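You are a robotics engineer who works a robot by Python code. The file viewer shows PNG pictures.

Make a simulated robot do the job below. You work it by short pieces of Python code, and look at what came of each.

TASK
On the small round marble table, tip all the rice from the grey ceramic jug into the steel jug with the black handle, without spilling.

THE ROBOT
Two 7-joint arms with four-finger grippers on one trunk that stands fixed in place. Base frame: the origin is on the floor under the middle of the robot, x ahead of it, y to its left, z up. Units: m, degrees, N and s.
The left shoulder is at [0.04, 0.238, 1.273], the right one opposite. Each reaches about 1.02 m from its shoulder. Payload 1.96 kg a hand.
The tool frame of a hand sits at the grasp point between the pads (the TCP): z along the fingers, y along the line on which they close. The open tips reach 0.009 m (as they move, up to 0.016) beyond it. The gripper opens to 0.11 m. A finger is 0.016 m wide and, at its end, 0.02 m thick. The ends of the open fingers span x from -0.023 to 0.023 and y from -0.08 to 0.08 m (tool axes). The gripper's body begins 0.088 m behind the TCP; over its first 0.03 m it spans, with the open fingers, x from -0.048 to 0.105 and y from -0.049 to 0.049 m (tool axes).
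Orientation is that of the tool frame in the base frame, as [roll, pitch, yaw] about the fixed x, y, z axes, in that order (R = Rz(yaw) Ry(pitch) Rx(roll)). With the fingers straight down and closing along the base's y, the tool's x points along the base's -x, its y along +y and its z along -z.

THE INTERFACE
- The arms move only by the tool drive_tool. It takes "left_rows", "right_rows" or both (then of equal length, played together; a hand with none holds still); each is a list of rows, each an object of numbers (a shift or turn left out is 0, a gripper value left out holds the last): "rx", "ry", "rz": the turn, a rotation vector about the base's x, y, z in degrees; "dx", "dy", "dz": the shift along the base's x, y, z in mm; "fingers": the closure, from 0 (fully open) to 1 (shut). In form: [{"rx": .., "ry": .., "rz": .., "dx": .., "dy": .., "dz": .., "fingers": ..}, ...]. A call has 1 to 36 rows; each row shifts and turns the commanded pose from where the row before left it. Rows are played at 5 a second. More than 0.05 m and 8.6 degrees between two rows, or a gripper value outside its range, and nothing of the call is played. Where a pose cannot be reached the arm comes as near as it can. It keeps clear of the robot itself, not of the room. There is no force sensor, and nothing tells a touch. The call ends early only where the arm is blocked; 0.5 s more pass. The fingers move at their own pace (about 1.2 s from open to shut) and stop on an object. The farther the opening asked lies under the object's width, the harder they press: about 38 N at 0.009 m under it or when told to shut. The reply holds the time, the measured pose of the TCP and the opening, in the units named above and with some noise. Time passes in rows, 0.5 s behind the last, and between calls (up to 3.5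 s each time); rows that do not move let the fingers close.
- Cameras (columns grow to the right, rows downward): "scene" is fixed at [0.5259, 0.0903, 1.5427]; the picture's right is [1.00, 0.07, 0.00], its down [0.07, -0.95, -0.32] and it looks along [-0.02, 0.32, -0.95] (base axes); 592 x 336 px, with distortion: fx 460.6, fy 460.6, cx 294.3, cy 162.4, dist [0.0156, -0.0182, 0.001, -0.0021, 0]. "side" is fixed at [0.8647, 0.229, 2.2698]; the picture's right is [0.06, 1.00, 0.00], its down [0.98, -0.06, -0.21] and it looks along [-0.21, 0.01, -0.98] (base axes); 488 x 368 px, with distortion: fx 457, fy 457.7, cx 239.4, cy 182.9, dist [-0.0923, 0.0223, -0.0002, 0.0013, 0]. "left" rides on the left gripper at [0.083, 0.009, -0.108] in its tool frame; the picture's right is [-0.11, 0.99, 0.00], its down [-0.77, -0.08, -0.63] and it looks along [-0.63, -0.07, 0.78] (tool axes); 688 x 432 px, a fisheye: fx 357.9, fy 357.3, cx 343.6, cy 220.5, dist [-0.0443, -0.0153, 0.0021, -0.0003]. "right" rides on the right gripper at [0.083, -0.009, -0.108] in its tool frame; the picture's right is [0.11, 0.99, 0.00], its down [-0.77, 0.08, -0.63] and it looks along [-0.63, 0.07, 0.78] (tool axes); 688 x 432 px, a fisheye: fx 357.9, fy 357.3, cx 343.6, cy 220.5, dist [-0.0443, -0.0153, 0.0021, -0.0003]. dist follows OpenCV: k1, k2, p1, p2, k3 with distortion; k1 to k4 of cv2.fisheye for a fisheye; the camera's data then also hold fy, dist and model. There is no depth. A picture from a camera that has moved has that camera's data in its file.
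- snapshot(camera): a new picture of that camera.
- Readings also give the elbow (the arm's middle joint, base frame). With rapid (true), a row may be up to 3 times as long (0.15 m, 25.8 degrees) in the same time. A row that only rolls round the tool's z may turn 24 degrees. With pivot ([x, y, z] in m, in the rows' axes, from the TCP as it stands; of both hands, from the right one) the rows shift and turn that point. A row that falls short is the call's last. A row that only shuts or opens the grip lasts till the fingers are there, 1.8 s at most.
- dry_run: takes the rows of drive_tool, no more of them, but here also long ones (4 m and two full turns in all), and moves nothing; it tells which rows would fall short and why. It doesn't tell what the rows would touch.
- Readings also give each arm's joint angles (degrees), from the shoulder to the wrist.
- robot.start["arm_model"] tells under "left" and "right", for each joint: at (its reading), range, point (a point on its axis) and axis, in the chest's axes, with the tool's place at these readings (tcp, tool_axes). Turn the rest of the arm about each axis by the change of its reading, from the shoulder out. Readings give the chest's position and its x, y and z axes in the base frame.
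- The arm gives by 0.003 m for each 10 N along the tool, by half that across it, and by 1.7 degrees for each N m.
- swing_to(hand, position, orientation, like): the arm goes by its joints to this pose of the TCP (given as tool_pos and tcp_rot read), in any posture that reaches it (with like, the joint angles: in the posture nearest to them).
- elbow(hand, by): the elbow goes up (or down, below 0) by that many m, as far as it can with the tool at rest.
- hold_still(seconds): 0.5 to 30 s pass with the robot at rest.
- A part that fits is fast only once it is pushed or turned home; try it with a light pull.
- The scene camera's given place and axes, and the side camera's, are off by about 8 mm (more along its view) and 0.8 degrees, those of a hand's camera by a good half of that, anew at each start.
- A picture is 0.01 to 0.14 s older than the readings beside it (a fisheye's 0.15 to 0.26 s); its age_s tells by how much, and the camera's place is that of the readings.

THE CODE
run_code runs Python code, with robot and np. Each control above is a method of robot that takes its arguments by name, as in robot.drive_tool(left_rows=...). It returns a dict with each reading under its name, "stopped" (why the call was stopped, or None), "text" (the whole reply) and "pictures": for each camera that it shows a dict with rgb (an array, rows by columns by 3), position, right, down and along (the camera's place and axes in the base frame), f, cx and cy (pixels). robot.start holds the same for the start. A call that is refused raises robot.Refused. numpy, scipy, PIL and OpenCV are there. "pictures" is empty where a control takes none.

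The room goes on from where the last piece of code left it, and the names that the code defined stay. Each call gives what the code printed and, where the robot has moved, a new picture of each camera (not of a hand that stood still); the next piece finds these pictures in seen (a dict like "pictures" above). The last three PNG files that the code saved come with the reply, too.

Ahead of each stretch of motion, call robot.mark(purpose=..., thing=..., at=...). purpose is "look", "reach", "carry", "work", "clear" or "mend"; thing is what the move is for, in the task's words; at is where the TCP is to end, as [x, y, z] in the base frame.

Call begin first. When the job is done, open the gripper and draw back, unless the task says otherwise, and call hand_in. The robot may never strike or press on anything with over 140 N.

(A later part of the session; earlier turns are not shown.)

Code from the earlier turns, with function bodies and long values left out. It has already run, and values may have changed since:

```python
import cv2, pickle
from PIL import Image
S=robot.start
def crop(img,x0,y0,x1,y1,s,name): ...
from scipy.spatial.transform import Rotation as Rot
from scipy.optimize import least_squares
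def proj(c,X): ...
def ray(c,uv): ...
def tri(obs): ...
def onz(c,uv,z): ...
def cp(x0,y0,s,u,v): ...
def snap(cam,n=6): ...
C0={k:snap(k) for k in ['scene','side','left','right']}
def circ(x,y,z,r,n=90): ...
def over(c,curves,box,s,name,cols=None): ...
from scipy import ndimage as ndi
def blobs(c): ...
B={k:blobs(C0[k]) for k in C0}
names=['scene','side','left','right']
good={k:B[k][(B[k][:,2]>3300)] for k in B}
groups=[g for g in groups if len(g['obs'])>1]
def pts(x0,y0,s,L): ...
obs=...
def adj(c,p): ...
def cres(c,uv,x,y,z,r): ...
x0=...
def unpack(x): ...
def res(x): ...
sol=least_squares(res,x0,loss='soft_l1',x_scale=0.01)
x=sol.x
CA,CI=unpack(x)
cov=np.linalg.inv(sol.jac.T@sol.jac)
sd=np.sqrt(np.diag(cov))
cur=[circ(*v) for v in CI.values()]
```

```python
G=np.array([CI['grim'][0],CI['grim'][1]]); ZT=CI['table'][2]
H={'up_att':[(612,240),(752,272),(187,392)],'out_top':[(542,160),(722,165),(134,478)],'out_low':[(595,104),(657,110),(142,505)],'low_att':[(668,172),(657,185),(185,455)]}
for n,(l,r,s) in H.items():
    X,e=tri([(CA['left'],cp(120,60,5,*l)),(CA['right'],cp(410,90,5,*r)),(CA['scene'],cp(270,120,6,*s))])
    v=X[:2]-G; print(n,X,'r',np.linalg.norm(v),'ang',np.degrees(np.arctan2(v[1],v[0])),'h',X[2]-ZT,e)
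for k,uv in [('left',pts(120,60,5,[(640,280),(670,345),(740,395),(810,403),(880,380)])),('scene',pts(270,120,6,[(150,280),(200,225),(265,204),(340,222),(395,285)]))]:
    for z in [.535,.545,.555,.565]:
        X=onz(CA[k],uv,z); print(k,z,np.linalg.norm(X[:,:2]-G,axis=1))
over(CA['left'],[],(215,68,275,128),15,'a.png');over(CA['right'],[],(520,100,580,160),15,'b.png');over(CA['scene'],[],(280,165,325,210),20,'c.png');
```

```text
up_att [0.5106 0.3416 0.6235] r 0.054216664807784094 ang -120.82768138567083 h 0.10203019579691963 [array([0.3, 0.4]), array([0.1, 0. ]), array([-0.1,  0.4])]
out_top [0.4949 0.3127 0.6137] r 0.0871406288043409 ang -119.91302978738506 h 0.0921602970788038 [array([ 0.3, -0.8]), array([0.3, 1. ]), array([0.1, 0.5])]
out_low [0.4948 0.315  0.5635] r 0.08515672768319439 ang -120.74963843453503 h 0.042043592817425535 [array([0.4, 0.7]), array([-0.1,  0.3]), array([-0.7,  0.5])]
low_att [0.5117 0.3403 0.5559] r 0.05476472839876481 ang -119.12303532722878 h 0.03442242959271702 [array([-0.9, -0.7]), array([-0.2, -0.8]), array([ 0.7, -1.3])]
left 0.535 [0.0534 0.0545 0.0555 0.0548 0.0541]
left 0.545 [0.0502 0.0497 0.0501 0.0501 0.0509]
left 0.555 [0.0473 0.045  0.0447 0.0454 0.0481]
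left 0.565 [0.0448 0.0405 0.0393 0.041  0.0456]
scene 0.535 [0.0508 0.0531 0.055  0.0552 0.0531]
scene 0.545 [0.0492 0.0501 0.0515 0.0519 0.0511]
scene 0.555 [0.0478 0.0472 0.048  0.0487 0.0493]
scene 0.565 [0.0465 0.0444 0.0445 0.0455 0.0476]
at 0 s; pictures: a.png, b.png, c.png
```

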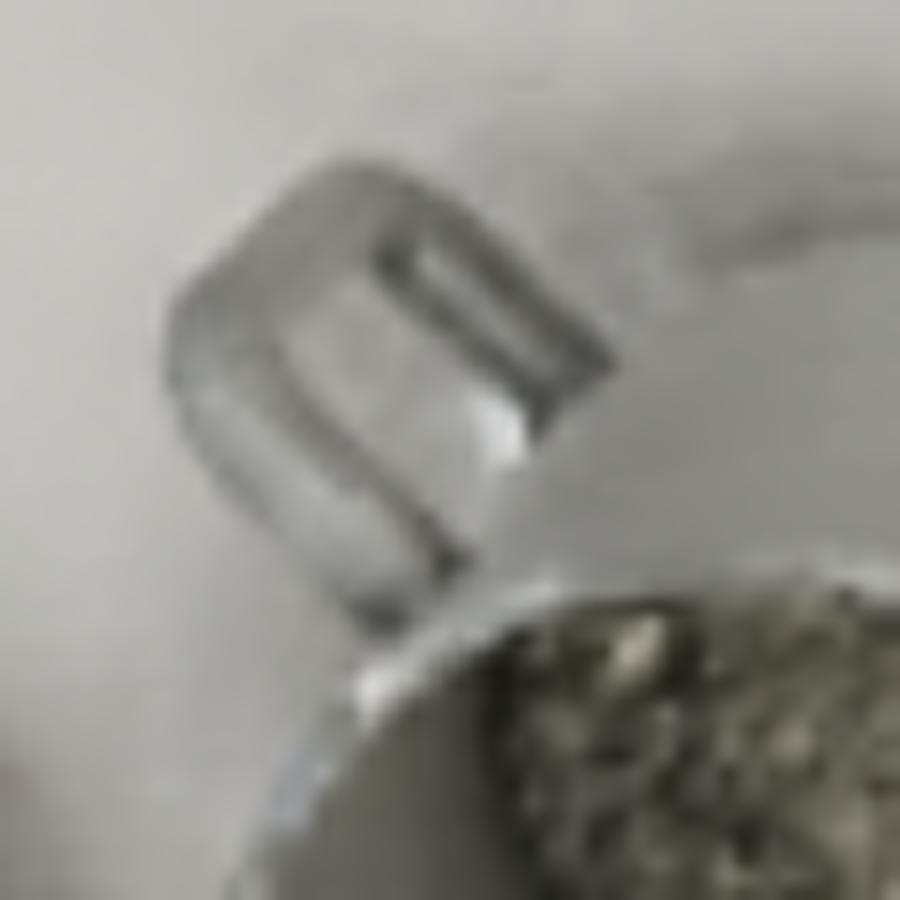

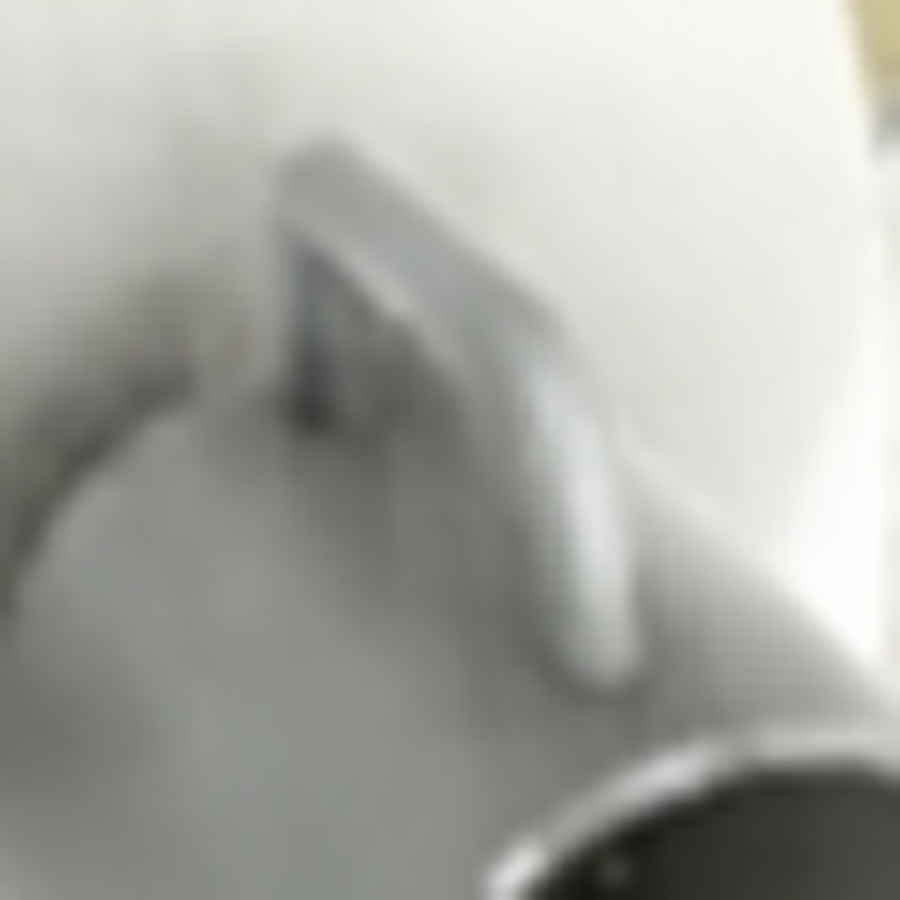

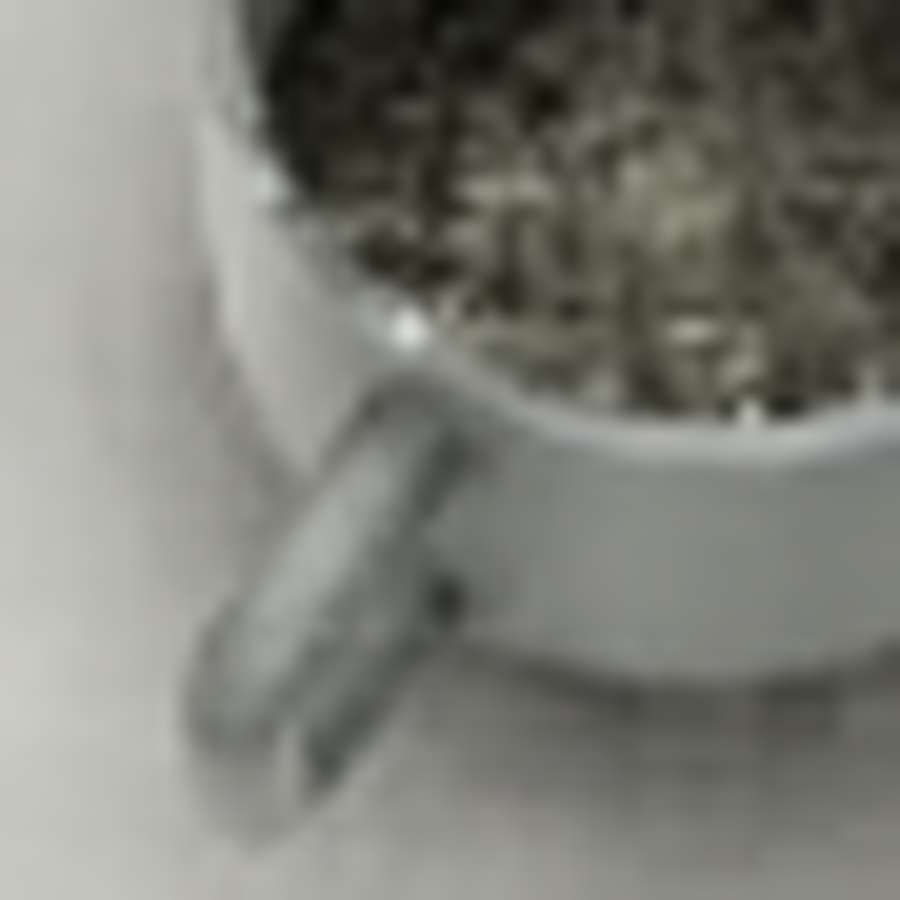

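```python
AM=S['arm_model']['left']; CH=np.array(S['chest position'])
def fk(q,AM=AM):
    R=np.eye(3);t=np.zeros(3);pts_=[]
    for i in range(7):
        p=np.array(AM['point'][i]);a=np.array(AM['axis'][i]);a=a/np.linalg.norm(a)
        pts_.append(R@p+t+CH)
        Ri=Rot.from_rotvec(a*np.radians(q[i]-AM['at'][i])).as_matrix()
        t=R@(p-Ri@p)+t; R=R@Ri
    return R@np.array(AM['tcp'])+t+CH, R@np.array(AM['tool_axes']).T, np.array(pts_)
rng_=np.array(AM['range'])
def ik(p,Rm,q0,w=0.002):
    def f(q):
        a,b,_=fk(q); return np.r_[(a-p)*1000,np.degrees(Rot.from_matrix(b@Rm.T).as_rotvec())*3,(q-q0)*w*10]
    s=least_squares(f,np.clip(q0,rng_[:,0]+.01,rng_[:,1]-.01),bounds=(rng_[:,0],rng_[:,1]))
    return s.x,np.linalg.norm(s.fun[:6])
def Rtool(az,al):
    az,al=np.radians([az,al]); z=np.array([np.cos(az)*np.cos(al),np.sin(az)*np.cos(al),-np.sin(al)])
    xx=np.array([np.cos(az)*np.sin(al),np.sin(az)*np.sin(al),np.cos(al)])
    return np.stack([xx,np.cross(z,xx),z],1)
def RR(rpy): return Rot.from_euler('xyz',rpy,degrees=True).as_matrix()
def u(az): return np.array([np.cos(np.radians(az)),np.sin(np.radians(az)),0])
AZ=59.7; AL=12
Rg=Rtool(AZ,AL); pg=np.r_[G,ZT]-0.075*u(AZ)+[0,0,0.08]
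q0=np.array(S['left_joint angles']); p0=np.array(S['left_tool_pos']); R0=RR(S['left_tcp_rot'])
def path_ik(poses,q):
    out=[]
    for p,Rm in poses:
        q,e=ik(p,Rm,q); out.append((q,e))
    return out
rv=Rot.from_matrix(Rg@R0.T).as_rotvec(); print(np.degrees(rv),np.degrees(np.linalg.norm(rv)))
poses=[(p0+(pg-0.06*Rg[:,2]-p0)*s,Rot.from_rotvec(rv*s).as_matrix()@R0) for s in np.linspace(0,1,15)]+[(pg,Rg)]
ST=np.array(CI['srim'][:3])
def pour_pose(phi,th,lipoff=-0.022,lipz=0.65):
    d=u(phi-90); Rj=Rot.from_rotvec(u(phi)*np.radians(th)).as_matrix()@Rot.from_euler('z',phi-AZ,degrees=True).as_matrix()
    lip0=np.r_[G,0.6414]+0.054*u(AZ-90); lip=np.r_[(ST+lipoff*d)[:2],lipz]
    return lip+Rj@(pg-lip0),Rj@Rg
for phi in [60,45,30,15]:
    pp=poses+[pour_pose(AZ+(phi-AZ)*min(1,th/75),th) for th in range(0,151,15)]
    o=path_ik(pp,q0)
    print(phi)
    for i in ([0,3,6,9,12,14,15] if phi==60 else [])+[18,22,24,25,26]: print(i,np.round(o[i][0]),round(o[i][1],2),fk(o[i][0])[2][3])
```

```text
[  72.2486   69.2839 -118.8846] 155.4145530527776
60
0 [  28.   79.  -33.  131.  118. -115.  112.] 0.0 [0.115  0.6693 1.1926]
3 [  47.   60.  -62.  123.  127. -149.  120.] 0.01 [0.2281 0.6099 1.1168]
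6 [  57.   45.  -91.  111.  131. -164.  119.] 0.0 [0.3232 0.5284 1.0901]
9 [  59.   28. -113.   95.  124. -164.  101.] 0.0 [0.3826 0.4188 1.0546]
12 [  50.   15. -121.   76.  104. -164.   72.] 0.01 [0.3622 0.3294 0.9806]
14 [  45.    8. -129.   63.   78. -145.   39.] 0.01 [0.3362 0.2771 0.944 ]
15 [  46.   10. -133.   58.   69. -130.   28.] 0.01 [0.3423 0.2905 0.9514]
18 [  48.   -0. -129.   51.   86. -144.    3.] 0.0 [0.3529 0.2106 0.9589]
22 [  51.   -6. -134.   43.  111. -164.  -42.] 0.0 [0.3657 0.1703 0.9788]
24 [  47.  -12. -135.   26.   94. -151.  -91.] 0.05 [0.3353 0.1262 0.961 ]
25 [  42.  -17. -144.   10.   83. -134. -124.] 4.04 [0.2985 0.0904 0.9438]
26 [  42.  -17. -146.   10.   79. -130. -142.] 12.48 [0.2965 0.09   0.9424]
45
18 [  49.    2. -132.   58.   83. -143.    4.] 0.0 [0.3601 0.2338 0.9649]
22 [  55.    0. -142.   63.  106. -164.  -34.] 0.0 [0.3887 0.2192 0.9984]
24 [  54.   -5. -146.   54.  106. -164.  -67.] 0.01 [0.3806 0.1858 0.9928]
25 [  52.   -5. -143.   48.   97. -162.  -89.] 0.01 [0.3673 0.1782 0.9788]
26 [  50.   -8. -147.   41.   88. -151. -114.] 0.02 [0.3538 0.1593 0.9688]
30
18 [  50.    5. -136.   64.   78. -142.    5.] 0.0 [0.3659 0.2534 0.9713]
22 [  57.    6. -147.   74.   89. -160.  -36.] 0.0 [0.3954 0.2661 1.0077]
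24 [  56.    3. -147.   68.   91. -164.  -65.] 6.03 [0.391  0.2415 1.0006]
25 [  54.    1. -147.   64.   88. -164.  -82.] 4.83 [0.383  0.2298 0.9908]
26 [  52.   -0. -147.   60.   82. -163. -100.] 0.01 [0.373  0.2201 0.9795]
15
18 [  52.    7. -140.   68.   73. -139.    4.] 0.0 [0.3713 0.2698 0.9785]
22 [  56.   14. -147.   80.   59. -151.  -49.] 0.0 [0.3859 0.3315 1.0098]
24 [  55.   11. -147.   76.   67. -162.  -70.] 0.0 [0.3844 0.3055 1.0003]
25 [  54.    9. -147.   73.   66. -163.  -85.] 0.01 [0.38   0.2934 0.9921]
26 [  53.    8. -147.   69.   60. -160. -104.] 0.01 [0.3732 0.2827 0.9823]
at 0 s; pictures: none, as the robot has not moved
```

```python
def rows_from(poses,p,Rm,fing=None):
    rows=[]
    for i,(p1,R1) in enumerate(poses):
        d=(p1-p)*1000; r=np.degrees(Rot.from_matrix(R1@Rm.T).as_rotvec())
        row=dict(dx=float(d[0]),dy=float(d[1]),dz=float(d[2]),rx=float(r[0]),ry=float(r[1]),rz=float(r[2]))
        if fing is not None and fing[i] is not None: row['fingers']=float(fing[i])
        rows.append(row); p,Rm=p1,R1
    return rows
def pour_pose(psi,delta,th,lipoff=-0.022,lipz=0.65):
    d=u(delta); Rj=Rot.from_rotvec(u(delta+90)*np.radians(th)).as_matrix()@Rot.from_euler('z',delta+psi-AZ,degrees=True).as_matrix()
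    lip0=np.r_[G,0.6414]+0.054*u(AZ-psi); lip=np.r_[(ST+lipoff*d)[:2],lipz]
    return lip+Rj@(pg-lip0),Rj@Rg
qg=path_ik(poses,q0)[-1][0]
for psi,delta in [(90,-75),(70,-70),(70,-90),(70,-105),(60,-90)]:
    pp=[pour_pose(psi,(AZ-psi)+(delta-AZ+psi)*min(1,th/75),th) for th in range(0,151,15)]
    o=path_ik(pp,qg); print(psi,delta)
    for i in [3,6,8,9,10]: print(' ',i*15,np.round(o[i][0]),round(o[i][1],2),fk(o[i][0])[2][3])
    r=robot.dry_run(left_rows=rows_from(poses+pp,p0,R0)); print(r['text'])
print(r.keys())
```

```text
90 -75
  45 [  55.    8. -146.   75.   72. -141.   -7.] 0.0 [0.385  0.2863 0.9971]
  90 [  56.   14. -147.   80.   59. -151.  -49.] 0.0 [0.3859 0.3315 1.0098]
  120 [  55.   11. -147.   76.   67. -162.  -70.] 0.0 [0.3844 0.3055 1.0003]
  135 [  54.    9. -147.   73.   66. -163.  -85.] 0.01 [0.38   0.2934 0.9921]
  150 [  53.    8. -147.   69.   60. -160. -104.] 0.01 [0.3732 0.2827 0.9823]
every row is in reach
70 -70
  45 [  63.   12. -147.   92.   66. -129.  -14.] 0.01 [0.4172 0.3168 1.0516]
  90 [  68.   17. -146.   97.   60. -131.  -67.] 0.0 [0.4283 0.3487 1.087 ]
  120 [  66.    7. -145.   86.   81. -145.  -84.] 0.0 [0.433  0.273  1.0686]
  135 [  63.    2. -146.   78.   88. -150.  -95.] 0.0 [0.4236 0.2365 1.049 ]
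  150 [  59.   -2. -147.   67.   89. -153. -108.] 0.0 [0.4046 0.2063 1.0212]
every row is in reach
70 -90
  45 [  63.   20. -147.   95.   45. -123.  -24.] 0.01 [0.4012 0.3762 1.0537]
  90 [  67.   30. -145.  100.   21. -112.  -89.] 0.0 [0.3929 0.4411 1.094 ]
  120 [  62.   22. -139.   95.   38. -134. -107.] 0.0 [0.3967 0.3867 1.053 ]
  135 [  58.   18. -137.   89.   44. -143. -115.] 0.0 [0.3906 0.3567 1.0267]
  150 [  55.   14. -137.   81.   48. -150. -123.] 0.0 [0.3811 0.3241 1.0013]
every row is in reach
70 -105
  45 [  62.   26. -147.   96.   27. -114.  -34.] 0.01 [0.3866 0.418  1.0602]
  90 [  68.   37. -146.   97.   -6.  -92.  -99.] 0.0 [0.3708 0.4877 1.1114]
  120 [  62.   30. -141.   96.    9. -115. -121.] 0.0 [0.3771 0.4431 1.0677]
  135 [  58.   26. -139.   92.   14. -125. -130.] 0.0 [0.3733 0.4163 1.0387]
  150 [  54.   22. -138.   86.   17. -133. -138.] 0.0 [0.3659 0.3872 1.0098]
every row is in reach
60 -90
  45 [  66.   24. -147.  101.   37. -113.  -32.] 0.01 [0.4049 0.4041 1.0806]
  90 [  73.   31. -145.  105.   23. -100. -100.] 0.01 [0.4037 0.4532 1.1343]
  120 [  66.   21. -138.   99.   48. -130. -113.] 0.01 [0.4157 0.3788 1.0815]
  135 [  61.   16. -134.   91.   56. -143. -118.] 0.0 [0.4072 0.3422 1.0452]
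  150 [  56.   12. -133.   81.   61. -153. -124.] 0.0 [0.3913 0.305  1.0091]
every row is in reach
dict_keys(['stopped', 'text', 'every row is in reach', 'pictures'])
at 0 s; pictures: scene, side
```

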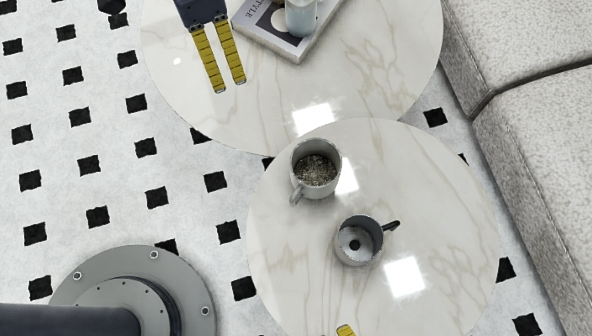

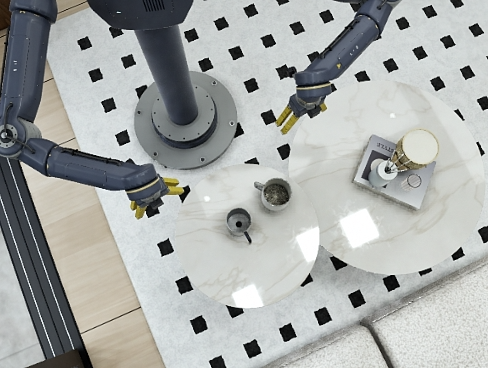

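```python
AL=12; Rg=Rtool(AZ,AL); pg=np.r_[G,ZT]-0.075*u(AZ)+[0,0,0.08]
ppre=pg-0.075*Rg[:,2]+[0,0,0.02]
qpre,e=ik(ppre,Rg,qg); print(qpre,e,ppre)
N=30
ss=[(1-np.cos(np.pi*k/N))/2*0.6+0.4*k/N for k in range(1,N+1)]
a0,b0,_=fk(q0)
app=[]
for s in ss:
    p,Rm,J=fk(q0+(qpre-q0)*s); p=p+(p0-a0)*(1-s)
    app.append((p,Rm))
rows=rows_from(app,p0,R0)
for s,(p,Rm),r in zip(ss,app,rows):
    w=p-0.228*Rm[:,2]
    print(round(s,2),p,Rm[:,2],w,round(np.linalg.norm([r['dx'],r['dy'],r['dz']])),round(np.linalg.norm([r['rx'],r['ry'],r['rz']]),1))
print(robot.dry_run(left_rows=rows)['text'])
```

```text
[  50.6958    5.0506 -138.9332   69.1864   93.2814 -148.2773   49.1443] 0.012963724325418851 [0.4635 0.2601 0.6371]
0.01 [0.3766 0.4428 0.9696] [-0.0199 -0.0013 -0.9998] [0.3812 0.4431 1.1976] 11 1.6
0.03 [0.3768 0.4403 0.956 ] [-0.0448 -0.0011 -0.999 ] [0.387  0.4405 1.1837] 14 2.0
0.05 [0.3766 0.4369 0.9399] [-0.0741  0.0005 -0.9973] [0.3935 0.4368 1.1673] 16 2.4
0.08 [0.3759 0.4325 0.9217] [-0.1075  0.0043 -0.9942] [0.4004 0.4315 1.1483] 19 2.8
0.11 [0.3746 0.427  0.9014] [-0.1445  0.0113 -0.9894] [0.4075 0.4244 1.127 ] 21 3.3
0.14 [0.3724 0.4202 0.8793] [-0.1845  0.0225 -0.9826] [0.4145 0.4151 1.1034] 23 3.8
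0.17 [0.3693 0.4123 0.856 ] [-0.2263  0.0391 -0.9733] [0.4209 0.4034 1.0779] 25 4.3
0.21 [0.3651 0.4033 0.8316] [-0.2688  0.062  -0.9612] [0.4264 0.3892 1.0508] 26 4.7
0.24 [0.36   0.3935 0.8069] [-0.3102  0.0923 -0.9462] [0.4307 0.3725 1.0226] 27 5.2
0.28 [0.354  0.3831 0.7821] [-0.3485  0.1307 -0.9282] [0.4334 0.3533 0.9938] 27 5.7
0.32 [0.3473 0.3726 0.758 ] [-0.3816  0.1776 -0.9071] [0.4343 0.3321 0.9648] 27 6.2
0.37 [0.3404 0.3622 0.7348] [-0.4071  0.2329 -0.8832] [0.4332 0.3091 0.9361] 26 6.6
0.41 [0.3337 0.3526 0.713 ] [-0.4227  0.2957 -0.8567] [0.4301 0.2851 0.9083] 25 7.0
0.46 [0.3277 0.3438 0.693 ] [-0.4266  0.3647 -0.8276] [0.425  0.2607 0.8817] 23 7.3
0.5 [0.3231 0.3363 0.675 ] [-0.4171  0.4379 -0.7964] [0.4182 0.2364 0.8565] 20 7.5
0.54 [0.3204 0.33   0.6591] [-0.3935  0.5128 -0.763 ] [0.4101 0.213  0.8331] 17 7.7
0.59 [0.32   0.3248 0.6456] [-0.3556  0.5865 -0.7277] [0.4011 0.1911 0.8115] 14 7.8
0.63 [0.3223 0.3206 0.6344] [-0.3044  0.6564 -0.6903] [0.3917 0.171  0.7918] 12 7.8
0.68 [0.3274 0.317  0.6256] [-0.2414  0.7197 -0.651 ] [0.3825 0.153  0.774 ] 11 7.7
0.72 [0.3353 0.3137 0.6191] [-0.169   0.7744 -0.6098] [0.3739 0.1372 0.7582] 11 7.6
0.76 [0.3457 0.3103 0.6149] [-0.09    0.8189 -0.5668] [0.3662 0.1236 0.7441] 12 7.4
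0.79 [0.3581 0.3064 0.6127] [-0.0077  0.8526 -0.5226] [0.3599 0.112  0.7319] 13 7.1
0.83 [0.372  0.302  0.6124] [ 0.0751  0.8754 -0.4775] [0.3549 0.1024 0.7213] 15 6.7
0.86 [0.3869 0.2968 0.6138] [ 0.1555  0.8883 -0.4322] [0.3514 0.0943 0.7123] 16 6.3
0.89 [0.4019 0.291  0.6164] [ 0.2311  0.8924 -0.3877] [0.3493 0.0875 0.7048] 16 5.8
0.92 [0.4167 0.2847 0.62  ] [ 0.3001  0.8894 -0.3448] [0.3483 0.0819 0.6986] 16 5.3
0.95 [0.4306 0.2782 0.6242] [ 0.3614  0.8813 -0.3045] [0.3482 0.0772 0.6936] 16 4.7
0.97 [0.4432 0.2717 0.6287] [ 0.4141  0.8699 -0.2678] [0.3488 0.0733 0.6897] 15 4.1
0.99 [0.4543 0.2656 0.6331] [ 0.4582  0.8571 -0.2354] [0.3498 0.0701 0.6867] 13 3.5
1.0 [0.4635 0.2601 0.6371] [ 0.4935  0.8445 -0.2079] [0.351  0.0675 0.6845] 11 2.9
every row is in reach
at 0 s; pictures: scene, side
```

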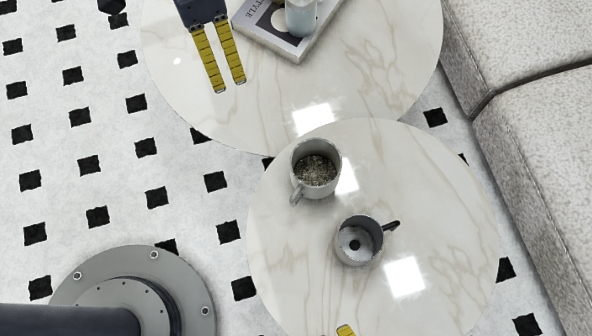

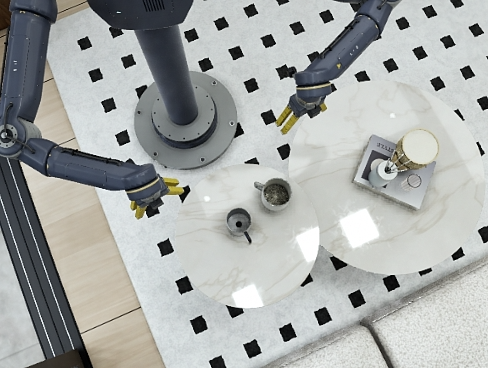

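```python
def smooth(t,a=0.6): return a*(1-np.cos(np.pi*t))/2+(1-a)*t
def bez(P_,s):
    P_=[np.array(p,float) for p in P_]
    while len(P_)>1: P_=[a+(b-a)*s for a,b in zip(P_[:-1],P_[1:])]
    return P_[0]
Rdown=Rtool(AZ,90); gam=Rot.from_matrix(Rdown@R0.T).as_rotvec(); print(np.degrees(gam))
N=30; app=[]
for k in range(1,N+1):
    s=smooth(k/N,0.5)
    b=s**1.8; g=1-(1-s)**1.25
    Rm=Rtool(AZ,90+(AL-90)*b)@Rdown.T@Rot.from_rotvec(gam*g).as_matrix()@R0
    app.append((bez([p0,[0.385,0.37,0.76],[0.42,0.255,0.66],ppre],s),Rm))
o=path_ik(app,q0); rows=rows_from(app,p0,R0,[0.55*min(1,k/24) for k in range(1,N+1)])
for (p,Rm),r,(q,e) in list(zip(app,rows,o))[1::2]:
    print(p,Rm[:,2],round(np.linalg.norm([r['dx'],r['dy'],r['dz']])),round(np.linalg.norm([r['rx'],r['ry'],r['rz']]),1),np.round(q),round(e,1))
print(max(np.linalg.norm([r['rx'],r['ry'],r['rz']]) for r in rows))
print(robot.dry_run(left_rows=rows)['text'])
```

```text
[   0.    -0.  -148.2]
[0.3774 0.4357 0.9556] [ 0.002   0.0034 -1.    ] 14 3.8 [  26.   76.  -33.  131.  114. -114.  105.] 0.0
[0.3792 0.424  0.9251] [ 0.0087  0.0149 -0.9999] 17 4.8 [  23.   72.  -34.  130.  109. -115.   98.] 0.0
[0.3818 0.4094 0.8907] [ 0.022   0.0376 -0.9991] 19 5.6 [  20.   68.  -35.  130.  102. -116.   89.] 0.0
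[0.3854 0.3922 0.8542] [ 0.0435  0.0744 -0.9963] 21 6.3 [  19.   63.  -37.  129.   95. -118.   79.] 0.0
[0.3902 0.373  0.8173] [ 0.0745  0.1275 -0.989 ] 21 6.9 [  18.   57.  -40.  127.   87. -121.   69.] 0.0
[0.3961 0.3527 0.782 ] [ 0.1152  0.1972 -0.9736] 20 7.3 [  17.   52.  -45.  125.   79. -123.   58.] 0.0
[0.403  0.3323 0.7495] [ 0.1648  0.2821 -0.9451] 19 7.5 [  18.   47.  -51.  122.   70. -126.   48.] 0.0
[0.4109 0.3131 0.721 ] [ 0.2209  0.3781 -0.899 ] 17 7.5 [  20.   42.  -59.  117.   62. -129.   40.] 0.0
[0.4193 0.2961 0.6971] [ 0.2799  0.4789 -0.8321] 15 7.3 [  22.   38.  -66.  112.   55. -133.   33.] 0.0
[0.428  0.2823 0.6779] [ 0.3371  0.5769 -0.744 ] 12 6.9 [  24.   33.  -72.  106.   51. -137.   28.] 0.0
[0.4367 0.272  0.6632] [ 0.3883  0.6646 -0.6384] 9 6.4 [  25.   29.  -77.   98.   48. -142.   24.] 0.0
[0.4448 0.2652 0.6524] [ 0.4302  0.7361 -0.5226] 7 5.6 [  26.   25.  -81.   91.   45. -146.   21.] 0.0
[0.4522 0.2614 0.645 ] [ 0.4611  0.789  -0.406 ] 5 4.7 [  26.   21.  -84.   83.   44. -150.   19.] 0.0
[0.4585 0.26   0.6401] [ 0.4815  0.8241 -0.2984] 4 3.8 [  26.   18.  -86.   76.   42. -153.   18.] 0.0
[0.4635 0.2601 0.6371] [ 0.4935  0.8445 -0.2079] 3 2.7 [  26.   15.  -87.   69.   41. -154.   18.] 0.0
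7.515158245561916
every row is in reach
at 0 s; pictures: scene, side
```

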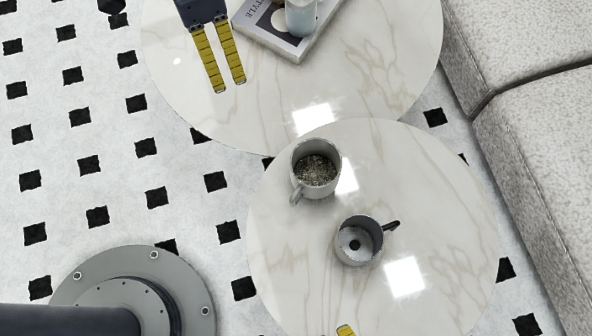

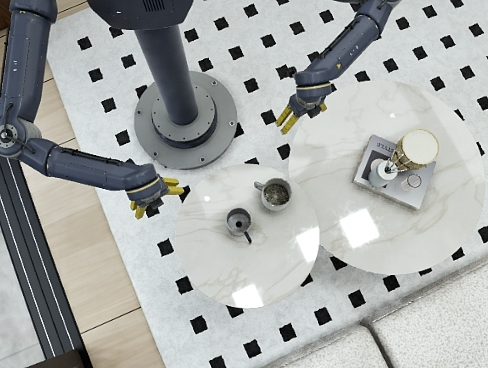

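```python
pp=[pour_pose(70,(AZ-70)+(-80-AZ+70)*min(1,th/75),th) for th in range(0,151,15)]
t=robot.dry_run(left_rows=rows_from(app[1::2]+[(pg,Rg)]+pp,p0,R0))['text']; print(t)
assert 'every row is in reach' in t
robot.mark(purpose='reach',thing='grey ceramic jug',at=[float(v) for v in pg])
r=robot.drive_tool(left_rows=rows); print(r['text'])
cmd=app[-1]
```

```text
every row is in reach
t: 6.4
left_tool_pos: [0.4647, 0.2618, 0.6394]
left_tcp_rot: [-179.9, -78.1, 59.9]
left_opening: 0.0501
left_joint angles: [25.5, 15.4, -84.9, 69.0, 36.9, -152.6, 15.1]
left_elbow: [0.2277, 0.3236, 0.883]
right_tool_pos: [0.602, -0.0001, 0.9562]
right_tcp_rot: [-180.0, 0.1, -152.1]
right_opening: 0.1102
right_joint angles: [79.3, 14.7, -87.5, 87.9, 114.6, -108.7, 80.0]
right_elbow: [0.4676, -0.3182, 1.1924]
left joints allow a turn about the tool's z of: [220.0, -210.0]
chest position: [0.0003, 0.0009, 1.2725]
chest axes: [[1.0, 0.0, 0.0], [0.0, 1.0, 0.0001], [0.0, -0.0001, 1.0]]
at 6 s; pictures: scene, left, side
```

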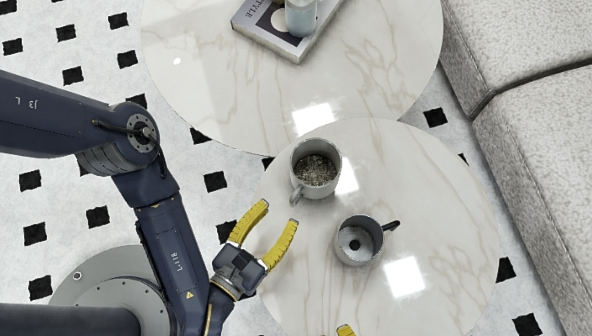

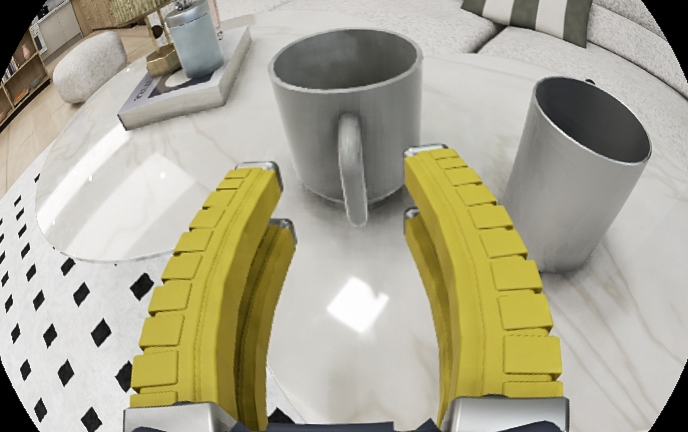

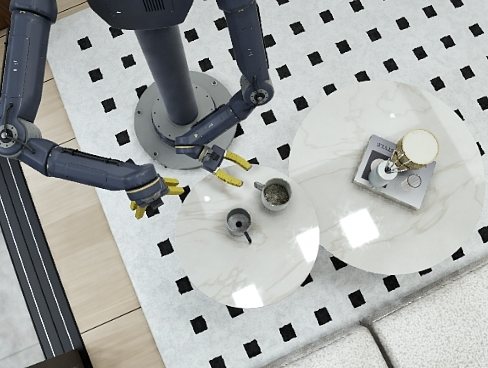

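```python
C1={k:snap(k,4) for k in ['scene','side','left','right']}
rd=robot.snapshot(camera='left'); print(rd['left_tool_pos'],rd['left_tcp_rot'],rd['left_opening'],cmd[0])
over(C1['scene'],[],(200,130,350,310),6,'a.png');over(C1['left'],[],(220,10,480,270),4,'b.png');
Image.fromarray(C1['right']['rgb']).resize((688*2,432*2),Image.BICUBIC).save('c.png')
```

```text
Traceback (most recent call last):
  File "code12", line 3, in <module>
    rd=robot.snapshot(camera='left'); print(rd['left_tool_pos'],rd['left_tcp_rot'],rd['left_opening'],cmd[0])
                                            ~~^^^^^^^^^^^^^^^^^
KeyError: 'left_tool_pos'
at 6 s; pictures: none, as the robot has not moved
```

```python
print(rd.keys(), C1['left']['position'], r['pictures']['left']['position'] if 'left' in r['pictures'] else None, seen['left']['position'])
def toolpose(c,hand='left'):
    # tool pose from the camera's nominal pose
    Rc=np.stack([c['right'],c['down'],c['along']],1); Rt=Rc@RC_T.T
    U,_,V=np.linalg.svd(Rt); Rt=U@V
    return c['position']-Rt@np.array([0.083,0.009,-0.108]),Rt
c=C0['left']; RC_T=R0.T@np.stack([c['right'],c['down'],c['along']],1); print(RC_T, R0.T@(c['position']-p0))
p1,R1=toolpose(C1['left']); print(p1,Rot.from_matrix(R1).as_euler('xyz',degrees=True),cmd[0])
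over(C1['scene'],[],(200,130,350,310),6,'a.png');over(C1['left'],[],(220,10,480,270),4,'b.png');
Image.fromarray(C1['right']['rgb']).resize((688*2,432*2),Image.BICUBIC).save('c.png')
```

```text
dict_keys(['stopped', 'text', 'taken', 'pictures']) [0.4275 0.1804 0.7409] None [0.4275 0.1804 0.7409]
[[-0.1063 -0.7716 -0.6272]
 [ 0.9943 -0.0819 -0.0679]
 [ 0.0011 -0.6309  0.7759]] [ 0.0825  0.0098 -0.108 ]
[0.4643 0.2616 0.6375] [179.9212 -78.1688  59.9265] [0.4635 0.2601 0.6371]
at 6 s; pictures: a.png, b.png, c.png
```

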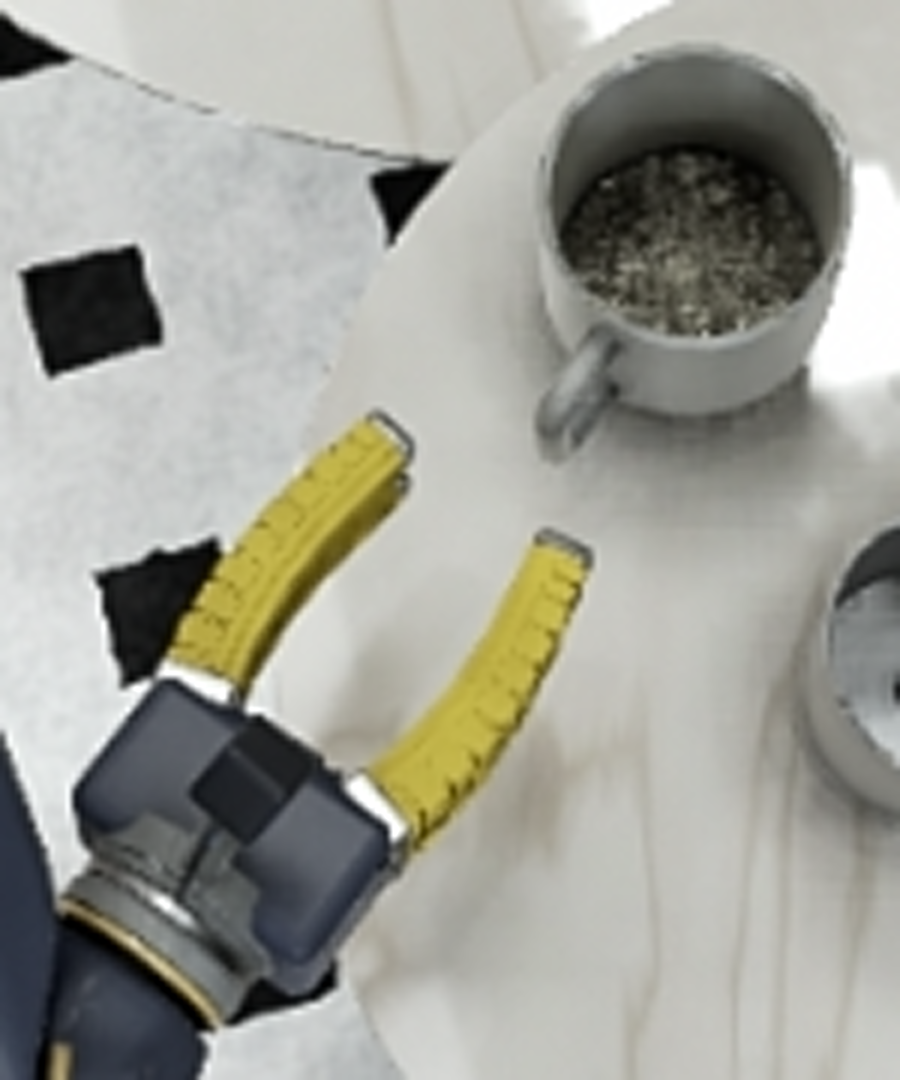

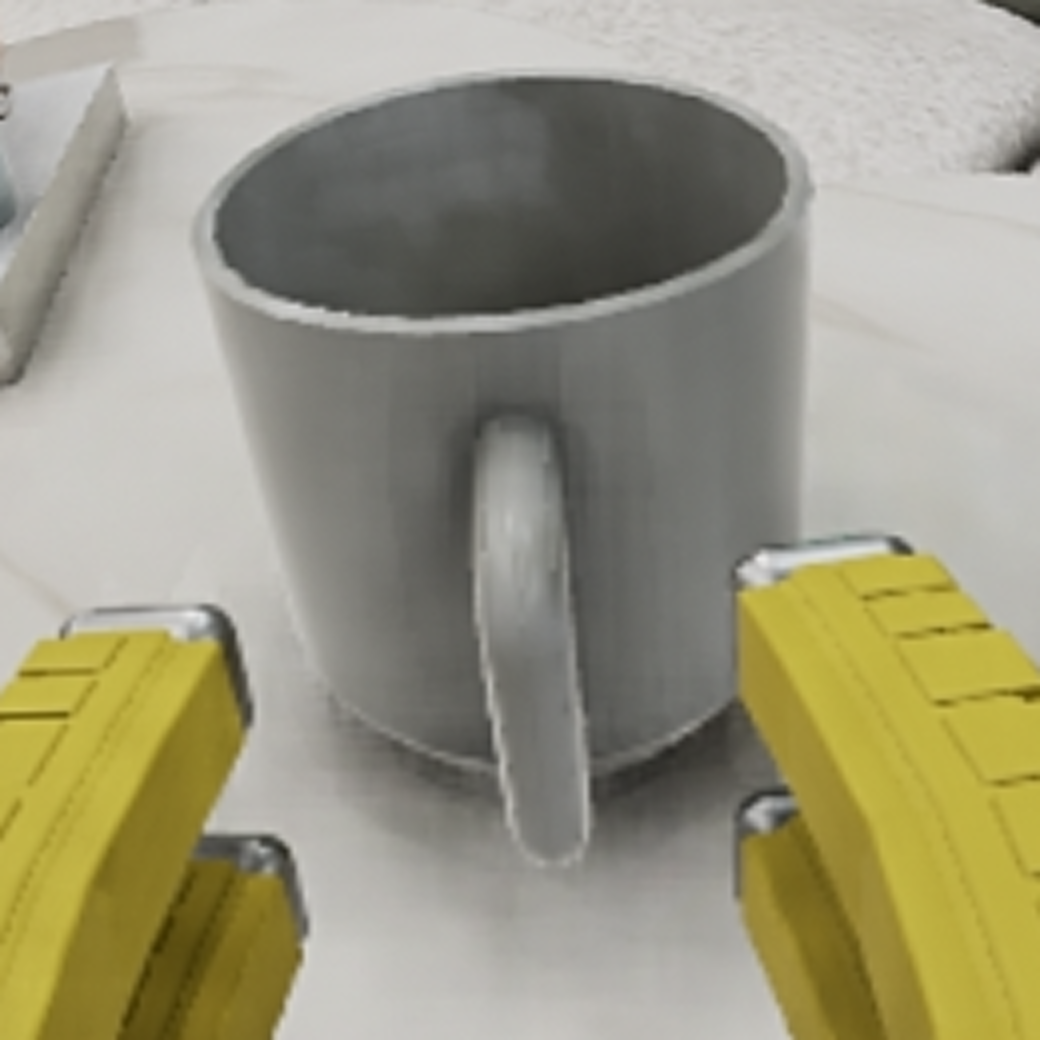

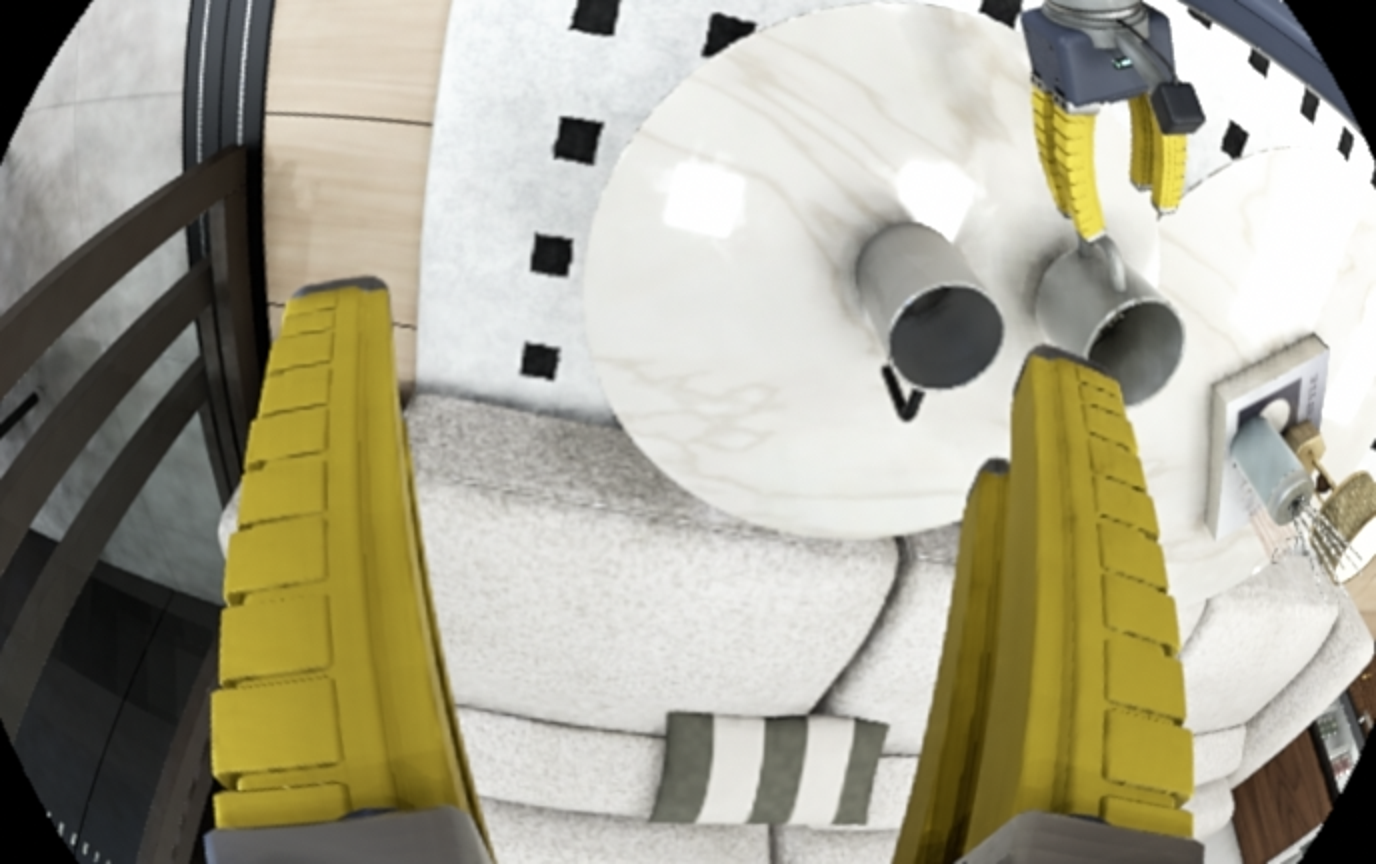

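```python
def tcam(c):
    c=dict(c); c['position']=np.array([0.083,0.009,-0.108]); c['right'],c['down'],c['along']=RC_T.T; return c
def onx(c,uv,xv):
    d=ray(c,uv); t=(xv-c['position'][0])/d[:,0]; return c['position']+d*t[:,None]
tc=tcam(C1['left'])
print('R upper top',onx(tc,pts(220,10,4,[(733,572),(745,552),(900,536),(915,552),(740,592),(875,820),(915,1000)]),0.023))
print('L upper top',onx(tc,pts(220,10,4,[(62,628),(80,608),(215,604),(232,625),(218,645),(95,860),(45,1020)]),0.023))
print('R upper bottom',onx(tc,pts(220,10,4,[(740,690),(825,865),(885,1030)]),0.007))
print('L upper bottom',onx(tc,pts(220,10,4,[(250,725),(155,920),(120,1020)]),0.007))
print('R lower',onx(tc,pts(220,10,4,[(738,815),(745,838)]),-0.007),onx(tc,pts(220,10,4,[(740,895)]),-0.023))
print('L lower',onx(tc,pts(220,10,4,[(292,850),(280,880)]),-0.007),onx(tc,pts(220,10,4,[(305,935)]),-0.023))
over(C1['left'],[],(100,120,344,432),4,'a.png');over(C1['left'],[],(380,120,600,432),4,'b.png');over(C1['left'],[],(480,60,680,290),5,'c.png');
```

```text
R upper top [[ 0.023   0.0232  0.0009]
 [ 0.023   0.0247  0.0045]
 [ 0.023   0.0394  0.0058]
 [ 0.023   0.04    0.0026]
 [ 0.023   0.0232 -0.0027]
 [ 0.023   0.028  -0.0346]
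 [ 0.023   0.0271 -0.0514]]
L upper top [[ 0.023  -0.0381  0.0033]
 [ 0.023  -0.0372  0.0068]
 [ 0.023  -0.0232  0.0041]
 [ 0.023  -0.0209 -0.0002]
 [ 0.023  -0.0216 -0.0035]
 [ 0.023  -0.0263 -0.0319]
 [ 0.023  -0.0262 -0.0478]]
R upper bottom [[ 0.007   0.0243  0.0064]
 [ 0.007   0.0278 -0.0203]
 [ 0.007   0.0291 -0.039 ]]
L upper bottom [[ 0.007  -0.0237  0.0078]
 [ 0.007  -0.0282 -0.0205]
 [ 0.007  -0.029  -0.0322]]
R lower [[-0.007   0.0238  0.0047]
 [-0.007   0.024   0.001 ]] [[-0.023   0.0248  0.0105]]
L lower [[-0.007  -0.0219  0.005 ]
 [-0.007  -0.0226  0.0003]] [[-0.023  -0.0241  0.0096]]
at 6 s; pictures: a.png, b.png, c.png
```

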